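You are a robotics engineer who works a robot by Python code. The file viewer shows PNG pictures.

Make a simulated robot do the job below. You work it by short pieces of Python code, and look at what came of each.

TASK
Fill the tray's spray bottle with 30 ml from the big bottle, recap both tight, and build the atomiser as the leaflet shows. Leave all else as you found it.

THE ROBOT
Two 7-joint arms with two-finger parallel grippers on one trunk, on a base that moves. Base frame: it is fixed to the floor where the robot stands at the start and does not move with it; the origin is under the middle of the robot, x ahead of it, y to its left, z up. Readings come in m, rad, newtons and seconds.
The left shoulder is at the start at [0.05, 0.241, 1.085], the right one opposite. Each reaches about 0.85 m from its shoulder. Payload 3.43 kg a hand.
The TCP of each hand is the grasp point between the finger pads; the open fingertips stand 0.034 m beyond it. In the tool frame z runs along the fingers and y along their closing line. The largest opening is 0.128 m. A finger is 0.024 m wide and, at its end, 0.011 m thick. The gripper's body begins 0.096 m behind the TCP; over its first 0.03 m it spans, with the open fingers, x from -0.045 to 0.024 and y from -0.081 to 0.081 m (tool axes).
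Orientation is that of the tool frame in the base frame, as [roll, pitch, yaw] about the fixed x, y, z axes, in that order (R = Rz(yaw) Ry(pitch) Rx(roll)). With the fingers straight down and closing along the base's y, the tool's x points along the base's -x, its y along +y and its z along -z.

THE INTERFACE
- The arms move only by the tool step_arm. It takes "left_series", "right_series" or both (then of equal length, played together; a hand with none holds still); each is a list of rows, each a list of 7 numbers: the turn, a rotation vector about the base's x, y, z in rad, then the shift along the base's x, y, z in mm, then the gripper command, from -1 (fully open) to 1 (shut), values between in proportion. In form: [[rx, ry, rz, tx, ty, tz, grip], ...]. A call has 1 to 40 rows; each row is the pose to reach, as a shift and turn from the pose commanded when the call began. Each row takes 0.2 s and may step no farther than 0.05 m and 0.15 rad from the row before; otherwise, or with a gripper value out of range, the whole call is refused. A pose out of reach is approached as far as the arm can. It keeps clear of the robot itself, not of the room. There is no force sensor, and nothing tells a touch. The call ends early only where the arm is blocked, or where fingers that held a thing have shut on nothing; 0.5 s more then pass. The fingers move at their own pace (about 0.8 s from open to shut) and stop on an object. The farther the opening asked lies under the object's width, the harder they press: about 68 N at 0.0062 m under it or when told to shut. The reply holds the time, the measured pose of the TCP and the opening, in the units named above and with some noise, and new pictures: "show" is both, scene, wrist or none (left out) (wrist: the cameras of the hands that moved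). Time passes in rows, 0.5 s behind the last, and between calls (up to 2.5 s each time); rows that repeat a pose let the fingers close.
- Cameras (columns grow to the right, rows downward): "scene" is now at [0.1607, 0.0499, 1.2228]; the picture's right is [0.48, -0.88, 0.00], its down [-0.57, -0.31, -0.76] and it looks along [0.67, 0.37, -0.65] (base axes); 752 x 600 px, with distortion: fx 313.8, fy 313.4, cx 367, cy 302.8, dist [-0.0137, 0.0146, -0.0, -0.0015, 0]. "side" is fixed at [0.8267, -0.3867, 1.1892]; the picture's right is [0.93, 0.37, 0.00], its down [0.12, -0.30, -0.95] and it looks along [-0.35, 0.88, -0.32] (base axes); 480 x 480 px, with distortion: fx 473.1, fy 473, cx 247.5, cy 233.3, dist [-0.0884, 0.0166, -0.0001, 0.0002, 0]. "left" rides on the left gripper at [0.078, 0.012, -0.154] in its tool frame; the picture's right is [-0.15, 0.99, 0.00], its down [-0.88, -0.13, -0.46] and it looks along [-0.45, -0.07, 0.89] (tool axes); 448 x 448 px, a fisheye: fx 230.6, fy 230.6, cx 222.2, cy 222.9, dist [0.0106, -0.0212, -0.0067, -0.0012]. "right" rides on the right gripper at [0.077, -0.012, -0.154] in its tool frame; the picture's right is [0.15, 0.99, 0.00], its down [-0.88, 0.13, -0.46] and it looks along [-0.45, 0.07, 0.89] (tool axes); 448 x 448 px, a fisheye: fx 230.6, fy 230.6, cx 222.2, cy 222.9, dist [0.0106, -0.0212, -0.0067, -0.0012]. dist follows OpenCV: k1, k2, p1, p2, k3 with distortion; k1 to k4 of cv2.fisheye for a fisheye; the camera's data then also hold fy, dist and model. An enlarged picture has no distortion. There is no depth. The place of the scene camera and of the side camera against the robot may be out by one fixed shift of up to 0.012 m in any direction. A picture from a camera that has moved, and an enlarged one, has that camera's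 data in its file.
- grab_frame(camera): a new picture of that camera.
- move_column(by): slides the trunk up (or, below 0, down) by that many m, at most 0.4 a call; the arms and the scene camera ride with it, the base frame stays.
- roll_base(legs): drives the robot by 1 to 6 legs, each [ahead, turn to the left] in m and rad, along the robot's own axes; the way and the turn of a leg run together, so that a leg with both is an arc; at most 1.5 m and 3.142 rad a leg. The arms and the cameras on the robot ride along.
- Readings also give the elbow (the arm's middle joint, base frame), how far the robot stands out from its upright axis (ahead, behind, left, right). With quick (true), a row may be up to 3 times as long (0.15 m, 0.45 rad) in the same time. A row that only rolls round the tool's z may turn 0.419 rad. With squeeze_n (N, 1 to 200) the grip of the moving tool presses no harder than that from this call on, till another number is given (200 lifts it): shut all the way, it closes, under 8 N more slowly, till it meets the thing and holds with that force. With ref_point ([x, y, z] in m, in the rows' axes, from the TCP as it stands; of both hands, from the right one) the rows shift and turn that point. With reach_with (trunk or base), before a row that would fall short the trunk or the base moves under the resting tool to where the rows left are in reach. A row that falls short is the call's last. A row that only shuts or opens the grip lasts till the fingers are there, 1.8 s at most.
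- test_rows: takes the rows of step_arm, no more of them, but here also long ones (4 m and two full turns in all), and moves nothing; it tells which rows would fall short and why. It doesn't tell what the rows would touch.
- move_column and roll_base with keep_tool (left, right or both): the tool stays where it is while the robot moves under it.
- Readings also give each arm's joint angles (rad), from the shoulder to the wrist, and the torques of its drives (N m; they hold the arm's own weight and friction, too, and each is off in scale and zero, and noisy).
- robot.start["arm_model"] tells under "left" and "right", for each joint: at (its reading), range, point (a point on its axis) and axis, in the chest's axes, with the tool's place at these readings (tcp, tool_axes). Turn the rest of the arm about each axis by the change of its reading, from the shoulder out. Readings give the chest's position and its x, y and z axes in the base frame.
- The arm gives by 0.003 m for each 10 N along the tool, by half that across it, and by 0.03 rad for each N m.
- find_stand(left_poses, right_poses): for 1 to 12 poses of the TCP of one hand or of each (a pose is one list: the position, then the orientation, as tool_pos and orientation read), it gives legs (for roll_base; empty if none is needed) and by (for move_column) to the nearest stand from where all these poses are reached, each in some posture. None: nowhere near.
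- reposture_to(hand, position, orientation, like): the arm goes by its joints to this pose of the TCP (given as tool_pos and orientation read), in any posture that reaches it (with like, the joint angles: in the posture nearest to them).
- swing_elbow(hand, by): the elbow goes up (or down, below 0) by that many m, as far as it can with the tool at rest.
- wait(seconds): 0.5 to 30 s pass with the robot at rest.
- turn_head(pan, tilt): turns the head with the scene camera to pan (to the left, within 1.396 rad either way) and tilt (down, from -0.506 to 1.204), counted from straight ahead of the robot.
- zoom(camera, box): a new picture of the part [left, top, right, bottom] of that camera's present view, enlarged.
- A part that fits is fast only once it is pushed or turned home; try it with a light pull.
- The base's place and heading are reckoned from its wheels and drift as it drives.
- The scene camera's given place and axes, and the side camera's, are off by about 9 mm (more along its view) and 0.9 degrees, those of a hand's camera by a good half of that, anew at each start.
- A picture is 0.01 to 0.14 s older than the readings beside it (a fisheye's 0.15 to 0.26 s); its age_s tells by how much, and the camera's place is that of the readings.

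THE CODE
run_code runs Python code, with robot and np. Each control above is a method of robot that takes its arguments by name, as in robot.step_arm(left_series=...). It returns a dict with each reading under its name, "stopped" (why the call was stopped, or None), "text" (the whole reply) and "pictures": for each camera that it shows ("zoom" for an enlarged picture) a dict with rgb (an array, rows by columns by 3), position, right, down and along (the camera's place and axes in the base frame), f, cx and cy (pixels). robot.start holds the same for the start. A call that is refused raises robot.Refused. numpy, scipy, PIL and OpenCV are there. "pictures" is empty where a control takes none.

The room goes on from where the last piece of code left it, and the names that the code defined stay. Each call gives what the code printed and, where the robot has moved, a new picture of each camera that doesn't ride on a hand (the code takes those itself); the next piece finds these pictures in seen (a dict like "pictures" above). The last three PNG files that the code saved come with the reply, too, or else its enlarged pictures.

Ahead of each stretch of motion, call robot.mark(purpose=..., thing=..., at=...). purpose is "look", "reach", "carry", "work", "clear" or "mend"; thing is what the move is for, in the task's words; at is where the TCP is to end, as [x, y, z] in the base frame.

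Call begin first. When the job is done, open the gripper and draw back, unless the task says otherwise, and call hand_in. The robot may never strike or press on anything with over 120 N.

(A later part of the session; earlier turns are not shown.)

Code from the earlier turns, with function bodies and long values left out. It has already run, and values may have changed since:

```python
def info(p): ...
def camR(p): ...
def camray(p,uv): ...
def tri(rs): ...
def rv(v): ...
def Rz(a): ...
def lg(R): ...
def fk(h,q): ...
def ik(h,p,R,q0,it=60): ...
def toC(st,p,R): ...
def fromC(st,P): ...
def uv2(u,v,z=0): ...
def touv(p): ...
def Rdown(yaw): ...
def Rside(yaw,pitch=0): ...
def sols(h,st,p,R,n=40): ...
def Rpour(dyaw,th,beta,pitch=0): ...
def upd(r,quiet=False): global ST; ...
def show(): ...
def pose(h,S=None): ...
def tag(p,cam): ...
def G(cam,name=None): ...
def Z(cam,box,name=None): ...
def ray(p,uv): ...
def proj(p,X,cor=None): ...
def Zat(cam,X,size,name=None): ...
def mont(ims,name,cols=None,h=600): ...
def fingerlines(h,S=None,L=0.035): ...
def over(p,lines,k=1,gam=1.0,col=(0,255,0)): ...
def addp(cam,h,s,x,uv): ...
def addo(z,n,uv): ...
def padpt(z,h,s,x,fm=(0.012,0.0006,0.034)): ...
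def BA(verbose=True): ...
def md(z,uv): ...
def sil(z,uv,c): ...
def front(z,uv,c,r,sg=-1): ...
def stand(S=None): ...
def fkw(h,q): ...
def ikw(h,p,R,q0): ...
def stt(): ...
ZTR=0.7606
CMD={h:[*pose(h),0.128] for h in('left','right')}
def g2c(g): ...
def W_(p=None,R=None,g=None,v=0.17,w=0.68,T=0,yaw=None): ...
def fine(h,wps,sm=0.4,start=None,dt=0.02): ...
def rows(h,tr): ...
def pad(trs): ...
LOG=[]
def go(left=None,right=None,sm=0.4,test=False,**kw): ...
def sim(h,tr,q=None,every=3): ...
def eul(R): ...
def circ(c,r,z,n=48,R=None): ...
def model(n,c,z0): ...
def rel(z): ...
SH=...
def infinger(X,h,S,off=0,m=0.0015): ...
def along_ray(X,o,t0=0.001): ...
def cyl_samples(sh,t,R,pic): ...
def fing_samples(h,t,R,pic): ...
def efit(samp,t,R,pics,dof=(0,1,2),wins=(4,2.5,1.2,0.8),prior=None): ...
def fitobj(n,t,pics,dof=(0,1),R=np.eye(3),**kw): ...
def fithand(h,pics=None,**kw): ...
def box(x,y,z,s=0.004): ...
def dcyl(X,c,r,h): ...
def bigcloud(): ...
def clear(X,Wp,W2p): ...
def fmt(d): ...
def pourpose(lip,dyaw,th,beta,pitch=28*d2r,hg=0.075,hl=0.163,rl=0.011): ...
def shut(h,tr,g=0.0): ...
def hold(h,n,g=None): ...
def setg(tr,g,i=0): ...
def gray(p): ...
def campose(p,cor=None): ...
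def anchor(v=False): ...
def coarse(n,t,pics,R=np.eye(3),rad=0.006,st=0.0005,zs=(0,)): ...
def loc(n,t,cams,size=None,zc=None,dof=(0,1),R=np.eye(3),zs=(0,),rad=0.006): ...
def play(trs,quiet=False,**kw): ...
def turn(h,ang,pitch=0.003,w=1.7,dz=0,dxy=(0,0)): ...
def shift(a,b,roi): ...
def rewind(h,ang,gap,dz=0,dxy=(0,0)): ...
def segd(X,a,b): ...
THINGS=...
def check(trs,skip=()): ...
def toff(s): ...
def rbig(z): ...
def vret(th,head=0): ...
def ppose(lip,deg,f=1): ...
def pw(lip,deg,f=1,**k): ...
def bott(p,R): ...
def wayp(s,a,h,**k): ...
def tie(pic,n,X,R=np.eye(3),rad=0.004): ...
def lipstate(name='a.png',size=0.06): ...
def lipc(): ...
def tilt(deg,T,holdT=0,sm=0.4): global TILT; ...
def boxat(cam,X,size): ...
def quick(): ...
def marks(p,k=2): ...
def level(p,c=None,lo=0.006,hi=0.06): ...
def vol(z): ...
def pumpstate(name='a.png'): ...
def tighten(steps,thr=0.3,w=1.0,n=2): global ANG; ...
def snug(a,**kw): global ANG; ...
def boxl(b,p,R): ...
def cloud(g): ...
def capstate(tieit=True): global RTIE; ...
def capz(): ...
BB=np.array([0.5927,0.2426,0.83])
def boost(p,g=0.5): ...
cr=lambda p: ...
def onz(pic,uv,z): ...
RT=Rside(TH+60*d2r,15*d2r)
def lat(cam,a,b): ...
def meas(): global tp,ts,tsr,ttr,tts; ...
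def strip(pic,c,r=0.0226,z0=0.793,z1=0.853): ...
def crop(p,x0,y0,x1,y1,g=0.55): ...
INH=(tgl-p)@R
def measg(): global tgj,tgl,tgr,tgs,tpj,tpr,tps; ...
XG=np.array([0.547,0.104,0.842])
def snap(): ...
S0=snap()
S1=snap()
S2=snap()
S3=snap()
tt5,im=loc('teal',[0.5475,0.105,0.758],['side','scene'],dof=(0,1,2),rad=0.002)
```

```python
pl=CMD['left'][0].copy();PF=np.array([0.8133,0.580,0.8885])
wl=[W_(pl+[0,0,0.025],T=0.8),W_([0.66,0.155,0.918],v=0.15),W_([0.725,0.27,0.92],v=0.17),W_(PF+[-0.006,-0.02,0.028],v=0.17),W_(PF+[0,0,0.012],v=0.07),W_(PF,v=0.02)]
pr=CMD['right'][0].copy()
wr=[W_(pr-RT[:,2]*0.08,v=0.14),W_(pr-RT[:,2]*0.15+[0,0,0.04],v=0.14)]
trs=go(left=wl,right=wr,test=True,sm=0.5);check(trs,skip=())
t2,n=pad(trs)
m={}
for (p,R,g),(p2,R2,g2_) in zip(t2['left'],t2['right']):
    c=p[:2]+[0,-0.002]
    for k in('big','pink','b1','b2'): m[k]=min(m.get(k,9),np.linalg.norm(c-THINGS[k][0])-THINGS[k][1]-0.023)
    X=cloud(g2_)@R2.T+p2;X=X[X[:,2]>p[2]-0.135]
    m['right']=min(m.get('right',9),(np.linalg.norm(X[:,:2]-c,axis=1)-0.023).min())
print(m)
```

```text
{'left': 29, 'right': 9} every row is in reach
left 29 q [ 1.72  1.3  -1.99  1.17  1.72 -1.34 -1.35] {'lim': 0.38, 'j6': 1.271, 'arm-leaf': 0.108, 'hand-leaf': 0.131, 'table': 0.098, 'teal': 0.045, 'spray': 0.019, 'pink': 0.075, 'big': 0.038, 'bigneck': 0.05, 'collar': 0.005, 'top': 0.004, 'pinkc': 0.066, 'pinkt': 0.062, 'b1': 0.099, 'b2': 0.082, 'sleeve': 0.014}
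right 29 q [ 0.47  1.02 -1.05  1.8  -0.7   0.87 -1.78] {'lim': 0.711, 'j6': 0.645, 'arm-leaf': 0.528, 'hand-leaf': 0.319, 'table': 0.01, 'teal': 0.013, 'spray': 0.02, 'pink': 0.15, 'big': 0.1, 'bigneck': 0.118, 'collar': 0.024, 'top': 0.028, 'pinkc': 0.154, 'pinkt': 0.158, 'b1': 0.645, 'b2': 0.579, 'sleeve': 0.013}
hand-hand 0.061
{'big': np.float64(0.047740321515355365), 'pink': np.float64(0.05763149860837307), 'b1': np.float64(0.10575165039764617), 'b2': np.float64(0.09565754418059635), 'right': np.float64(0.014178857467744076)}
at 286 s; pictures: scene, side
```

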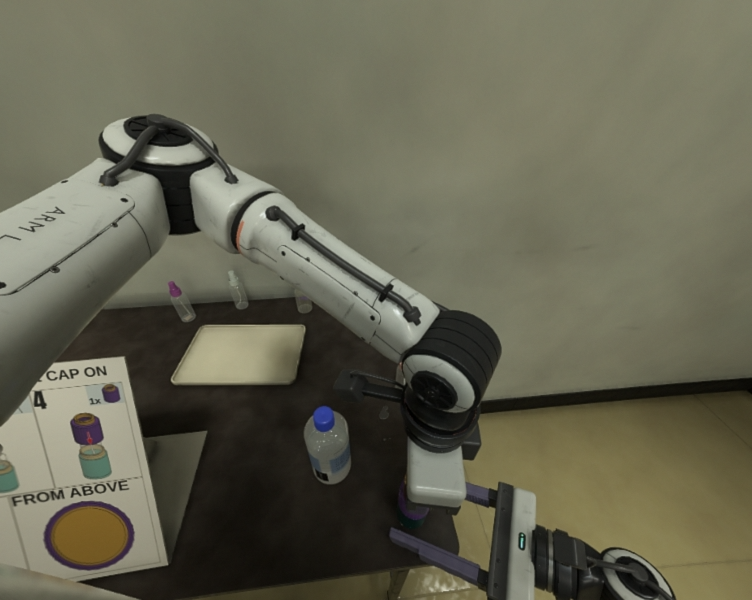

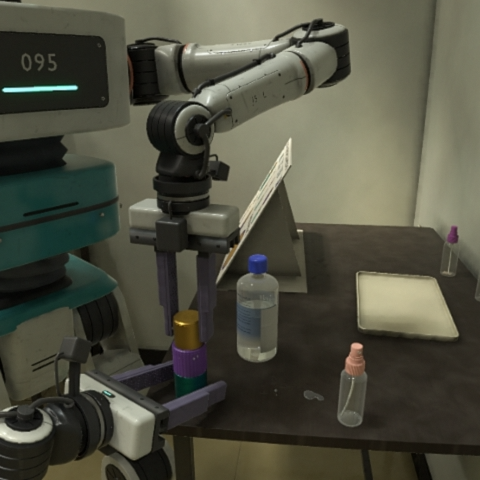

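```python
for k in('teal','spray','collar','top','sleeve'): THINGS.pop(k)
robot.mark(purpose='carry',thing='atomiser',at=[float(x) for x in PF])
play(trs)
anchor()
XF=np.array([0.8114,0.578,ZTR])
tf,im=loc('purple',XF+[0,0,0.0464],['scene','side'],dof=(0,1,2),rad=0.004,zs=(0,0.002))
tgl,iml=loc('gold',pose('left')[0]+pose('left')[1]@INH,['left'],dof=(0,1,2),rad=0.002);print((tgl-pose('left')[0])@pose('left')[1])
mont([Zat('scene',XF+[0,0,.06],0.17),Zat('side',XF+[0,0,.06],0.17)]+im[1:]+iml,'a.png',2,600)
```

```text
left [0.8145 0.5788 0.8893] [3.137 0.002 1.643] gap 0.0378 
  q [ 1.7   1.31 -1.95  1.17  1.7  -1.34 -1.35] tau [ 6.36 -2.06  4.82 -1.16  0.09  0.05  0.03] elb [0.519 0.604 1.188]
right [ 0.5099 -0.0521  0.8622] [ 3.14  -1.31   1.333] gap 0.0749 
  q [ 0.48  1.02 -1.06  1.8  -0.69  0.86 -1.78] tau [5.67 4.71 5.3  3.23 0.77 0.33 0.12] elb [ 0.195 -0.374  1.033]
t 291.8 base [0.2193, 0.1388, -0.311] chest [0.2142, 0.1404, 1.1846]
left err mm [ 1.2 -1.2  0.8] mrad [-1.7 -4.7  1.4]
right err mm [-1.1 -0.6 -1.5] mrad [ 0.9 -0.6 -0.7]
purple ['scene', 'side'] [0.8116 0.5742 0.8067] (0.08, [90, 135]) 
gold ['left'] [0.8149 0.5771 0.8455] (0.01, [44]) 
[-0.0016  0.0001  0.0438]
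at 292 s; pictures: scene, side, a.png
```

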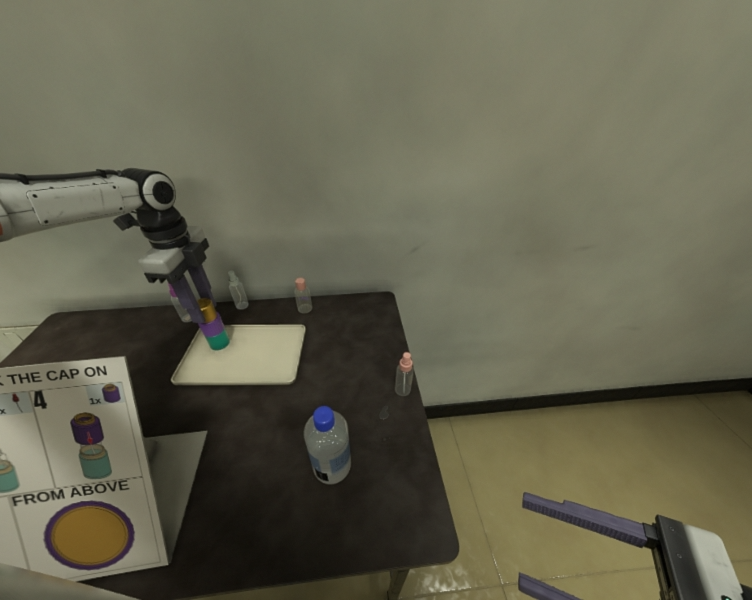

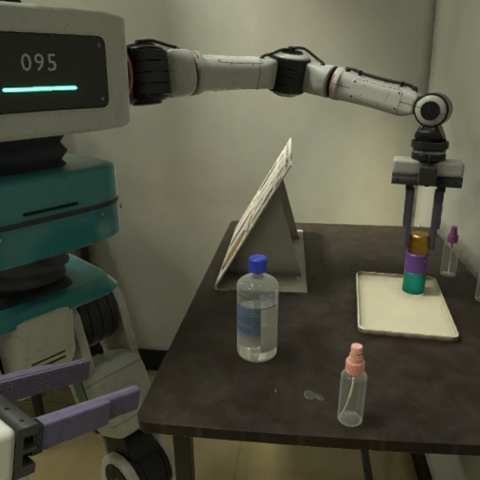

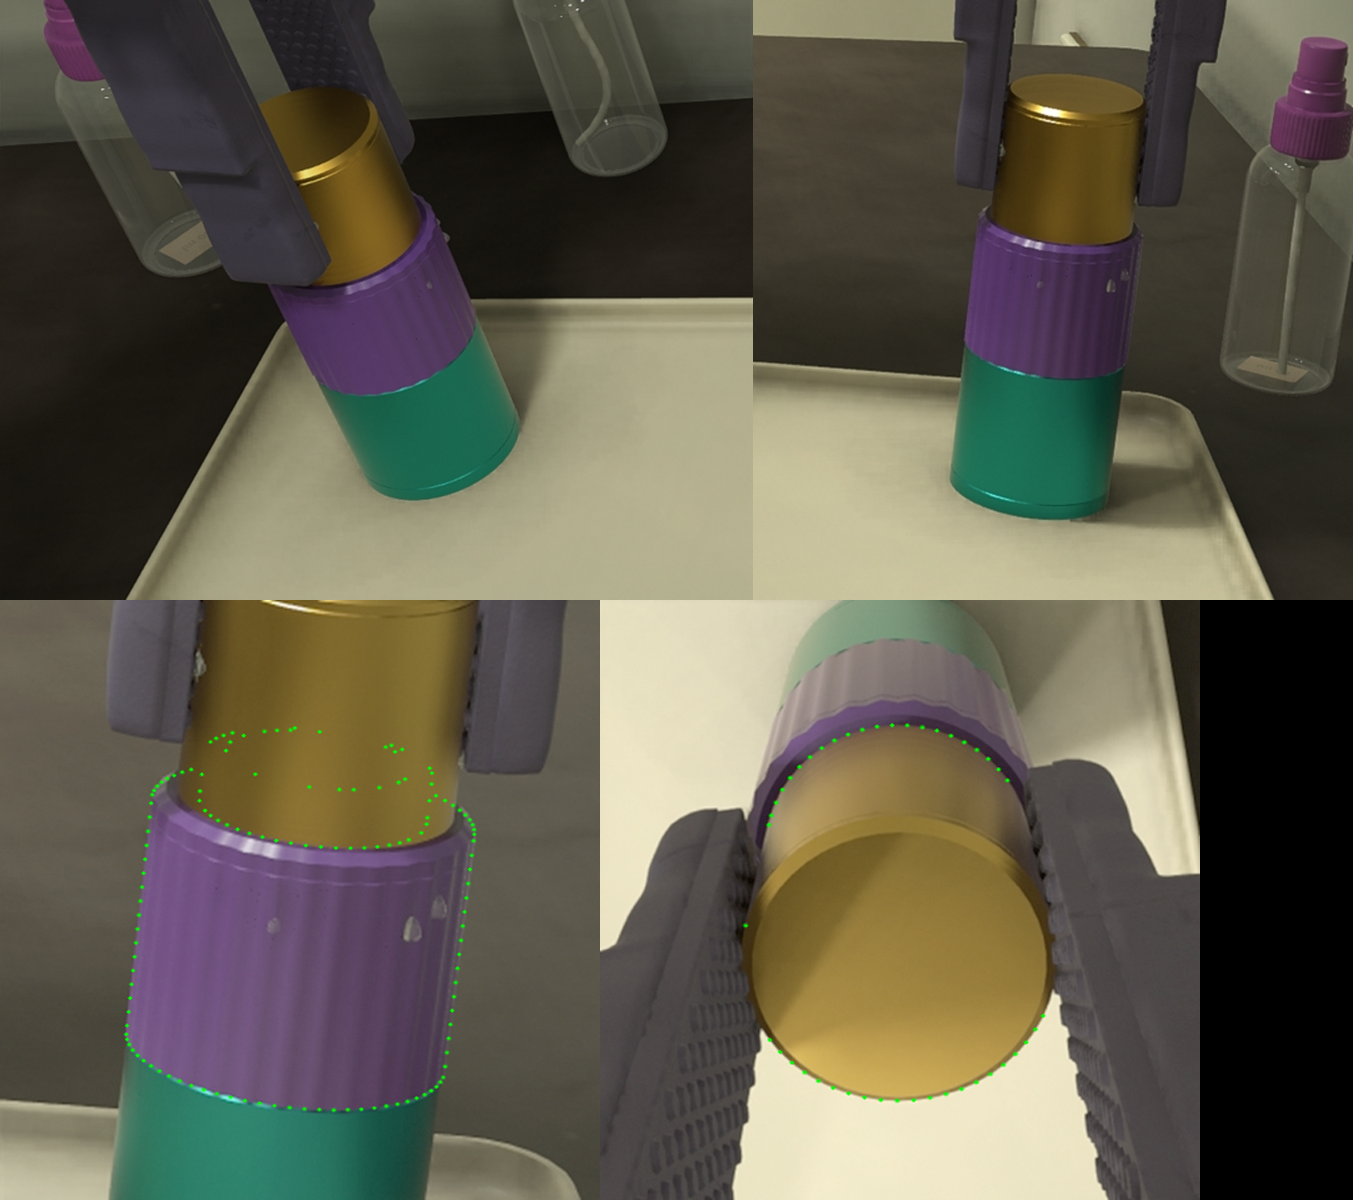

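```python
l0=hold('left',1,0.07)
wl=[W_(PF+[0,0,0.07],v=0.12),W_(PF+[-0.04,-0.05,0.15],v=0.16)]
trs={'left':l0+fine('left',wl,start=l0[-1])};check(trs);go(left=wl,test=True)
robot.mark(purpose='clear',thing='atomiser',at=[float(x) for x in trs['left'][-1][0]])
play(trs)
anchor()
tf,im=loc('purple',tf,['scene','side'],dof=(0,1,2),rad=0.002)
tgf,im2=loc('gold',tf+[0,0,0.0387],['scene','side'],dof=(0,1,2),rad=0.002)
tb,im3=loc('blue',[0.5927,0.2426,0.9014],['scene','side'],dof=(0,1,2))
mont([Zat('side',XF+[0,0,.06],0.16),Zat('side',BB+[0,0,.01],0.2),Zat('side',np.array([0.71,0.17,0.77]),0.2)],'a.png',3,600)
mont([robot.start['pictures']['side'],G('side')],'b.png',2,800)
mont([Z('scene',[0,340,250,600])],'c.png',1,700)
```

```text
left 10 q [ 2.02  1.39 -1.82  1.47  1.63 -1.77 -1.12] {'lim': 0.233, 'j6': 1.343, 'arm-leaf': 0.107, 'hand-leaf': 0.156, 'table': 0.098, 'pink': 0.4, 'big': 0.293, 'bigneck': 0.301, 'pinkc': 0.397, 'pinkt': 0.393, 'b1': 0.094, 'b2': 0.066}
hand-hand 0.585
{'left': 9} every row is in reach
left [0.7723 0.5289 1.0391] [3.137 0.002 1.643] gap 0.0696 
  q [ 2.03  1.4  -1.82  1.47  1.63 -1.77 -1.12] tau [ 6.83 -6.43  6.32 -0.91  0.24 -0.01  0.04] elb [0.493 0.62  1.213]
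right [ 0.5101 -0.0519  0.8622] [-3.141 -1.31   1.333] gap 0.0749 
  q [ 0.48  1.02 -1.06  1.8  -0.69  0.86 -1.78] tau [5.97 5.61 5.34 3.96 0.78 0.25 0.17] elb [ 0.195 -0.374  1.033]
t 294.7 base [0.2193, 0.1388, -0.311] chest [0.2144, 0.1406, 1.1842]
left err mm [-1.  -1.1  0.6] mrad [-1.7 -4.7  1.4]
purple ['scene', 'side'] [0.8117 0.5742 0.8068] (0.07, [126, 133]) 
gold ['scene', 'side'] [0.8119 0.5774 0.8456] (0.1, [87, 91]) 
blue ['scene', 'side'] [0.593 0.243 0.901] (0.03, [29, 37])
at 295 s; pictures: scene, side, a.png, b.png, c.png
```

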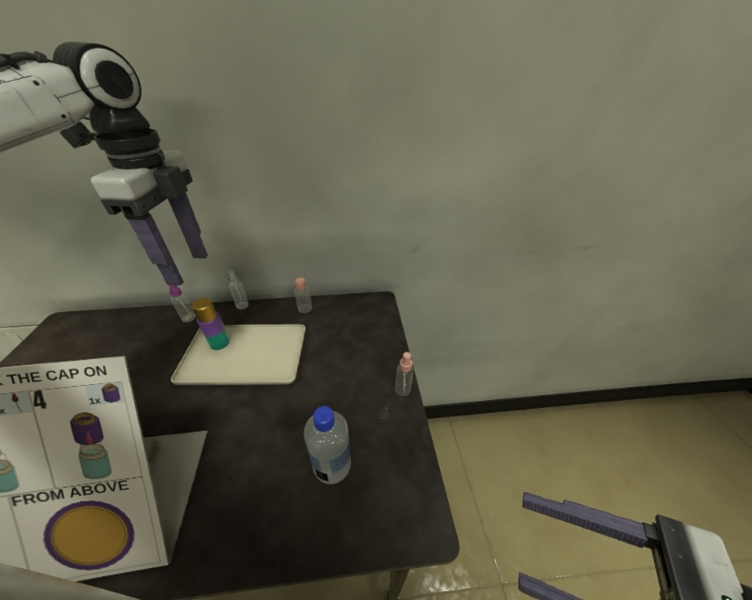

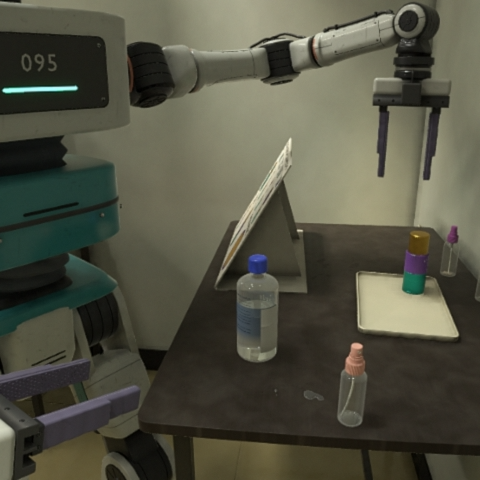

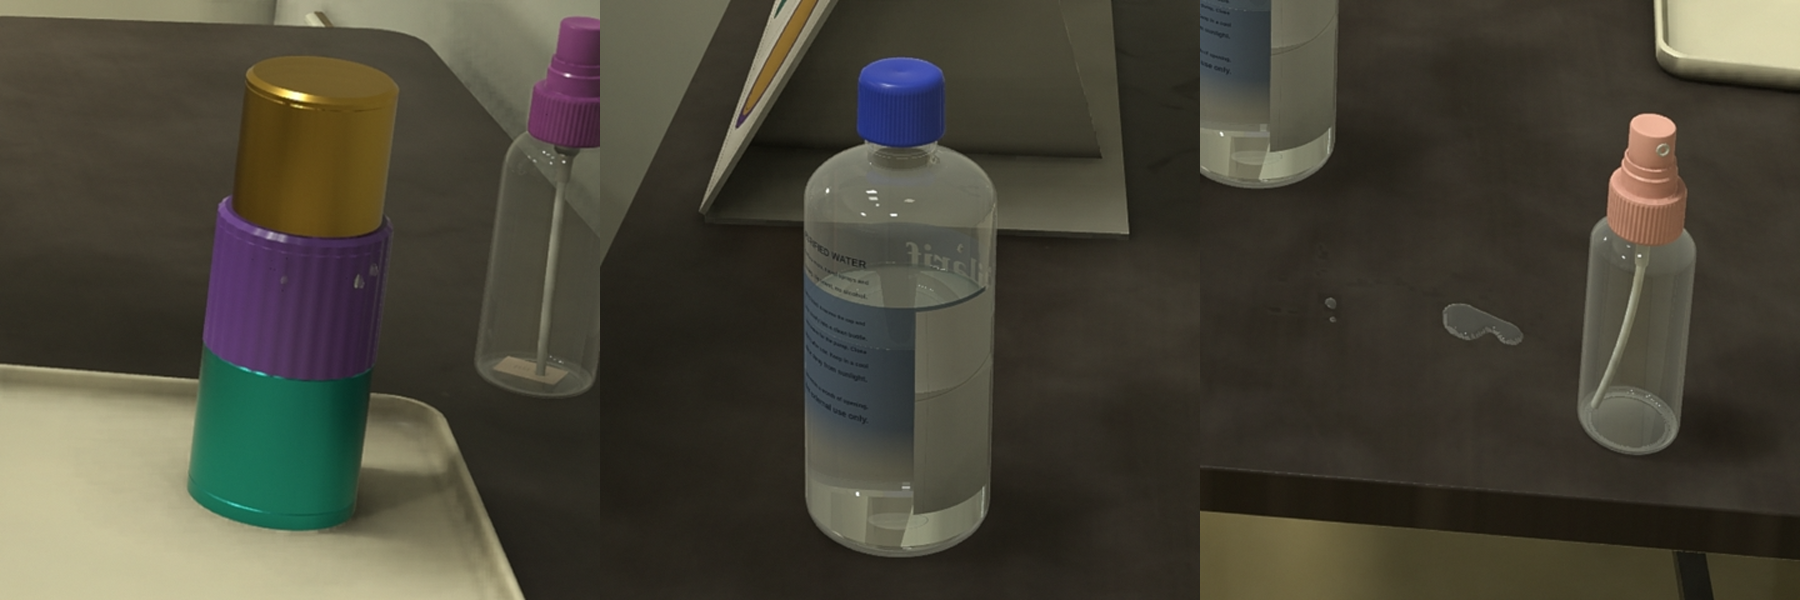

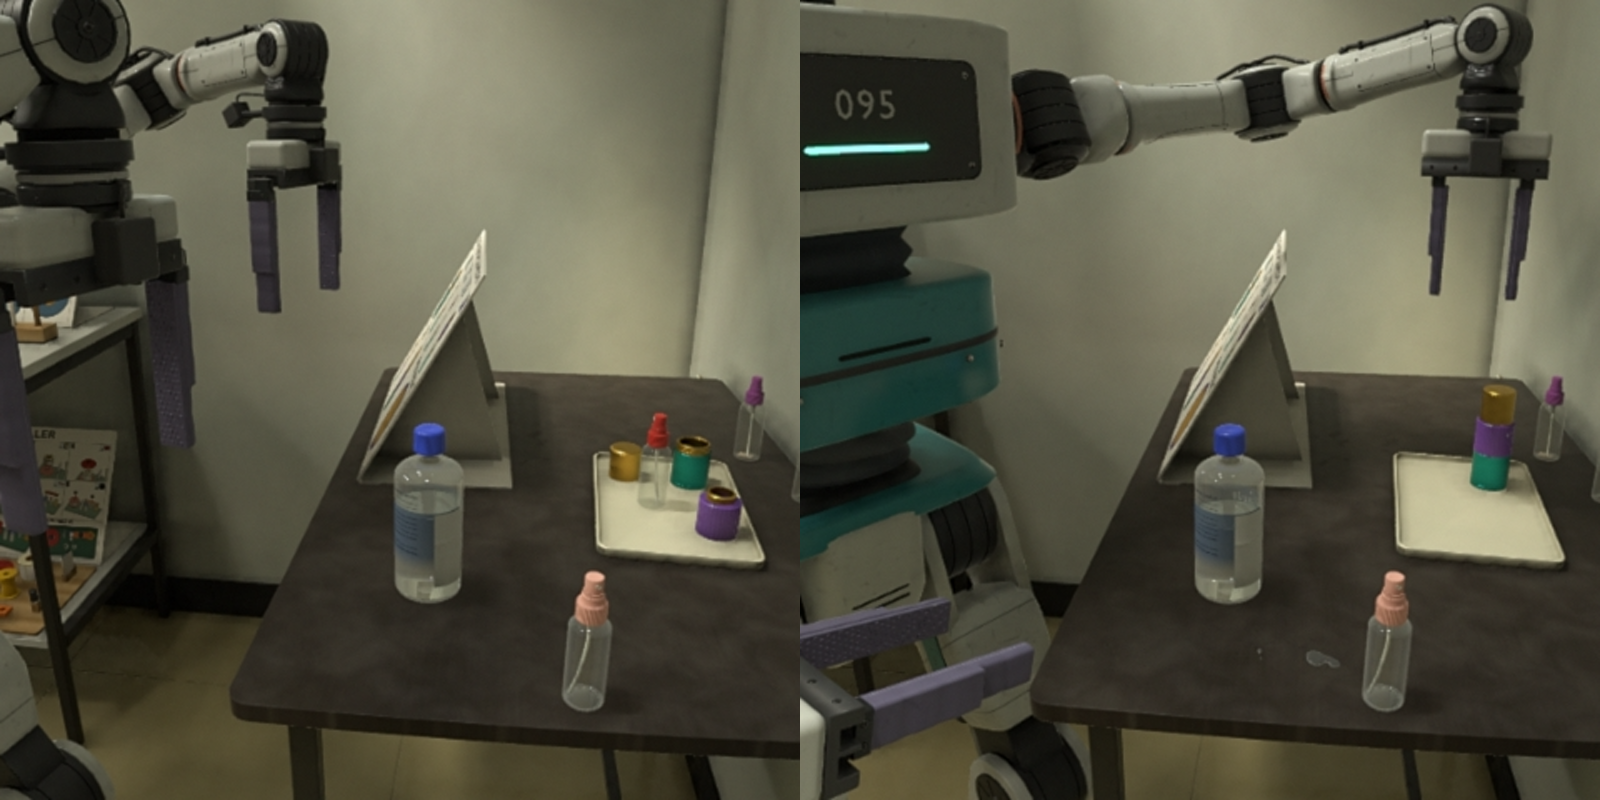

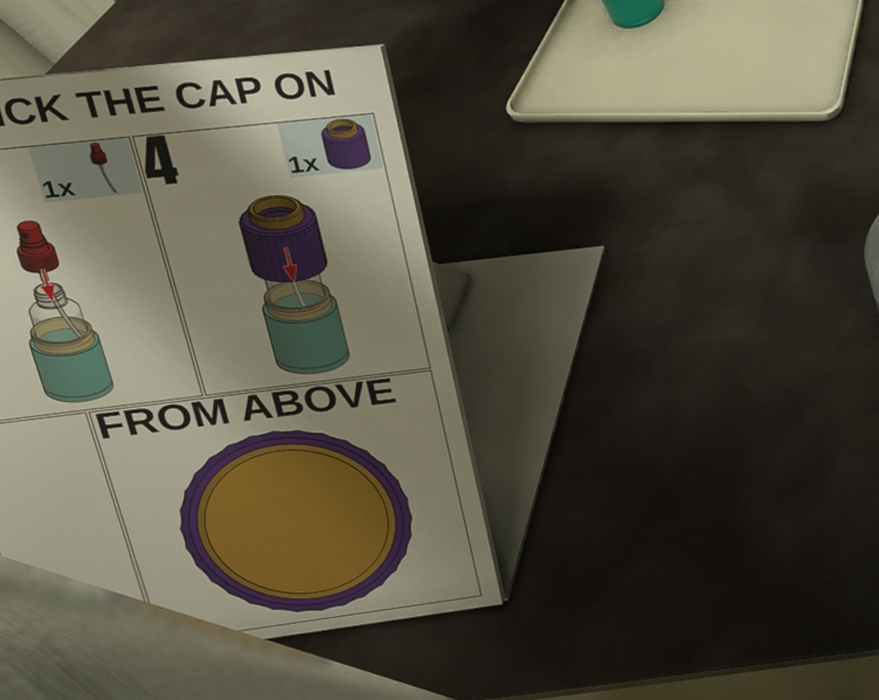

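```python
SH['pbody']={'c':[(0.0227,0.0,0.037)],'r':[]};SH['tbody']={'c':[(0.02235,0.0003,0.0445)],'r':[]}
SH['all']={'c':[(0.02235,0.0003,0.0455),(0.0227,0.046,0.083),(0.0193,0.0849,0.1232)],'r':[]}
a,ia=loc('pbody',[0.8119,0.5772,0.8066],['scene','side'],rad=0.001)
b,ib=loc('tbody',[0.8119,0.5772,ZTR],['scene','side'],rad=0.001)
c,ic=loc('all',[0.8119,0.5772,ZTR],['scene','side'],dof=(0,1,2,3,4),rad=0.001)
mont(ic+[Zat('left',c+[0.002,0,0.08],0.14)],'a.png',3,600)
```

```text
pbody ['scene', 'side'] [0.8116 0.5774 0.8066] (0.18, [88, 84]) 
tbody ['scene', 'side'] [0.8111 0.5773 0.7606] (0.14, [86, 86]) 
all ['scene', 'side'] [0.8109 0.5772 0.7605] (0.12, [222, 243]) ('tilt', array([0.009, 0.004]))
at 295 s; pictures: a.png
```

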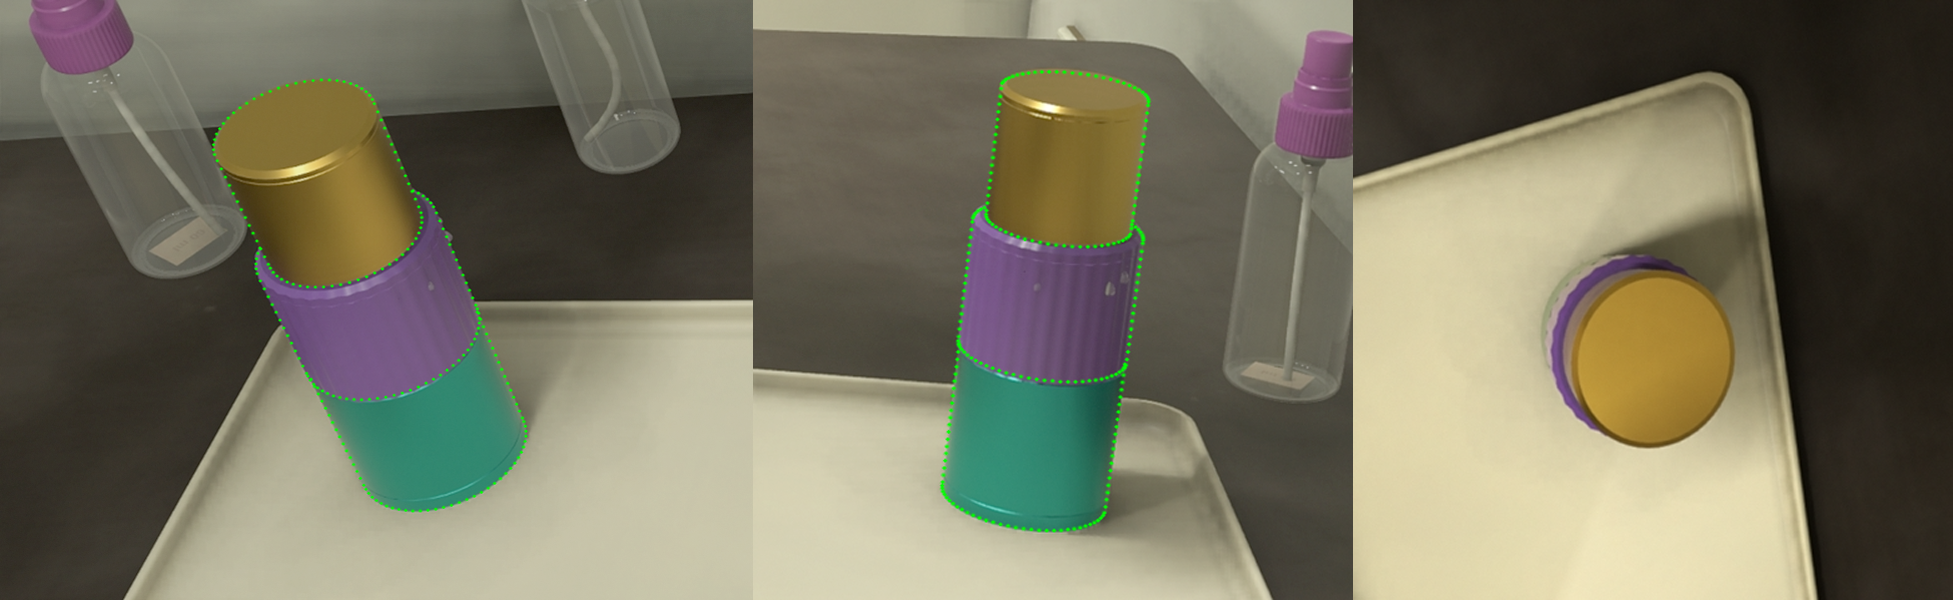

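Request:
hand_in()

```text
Handed in.
```

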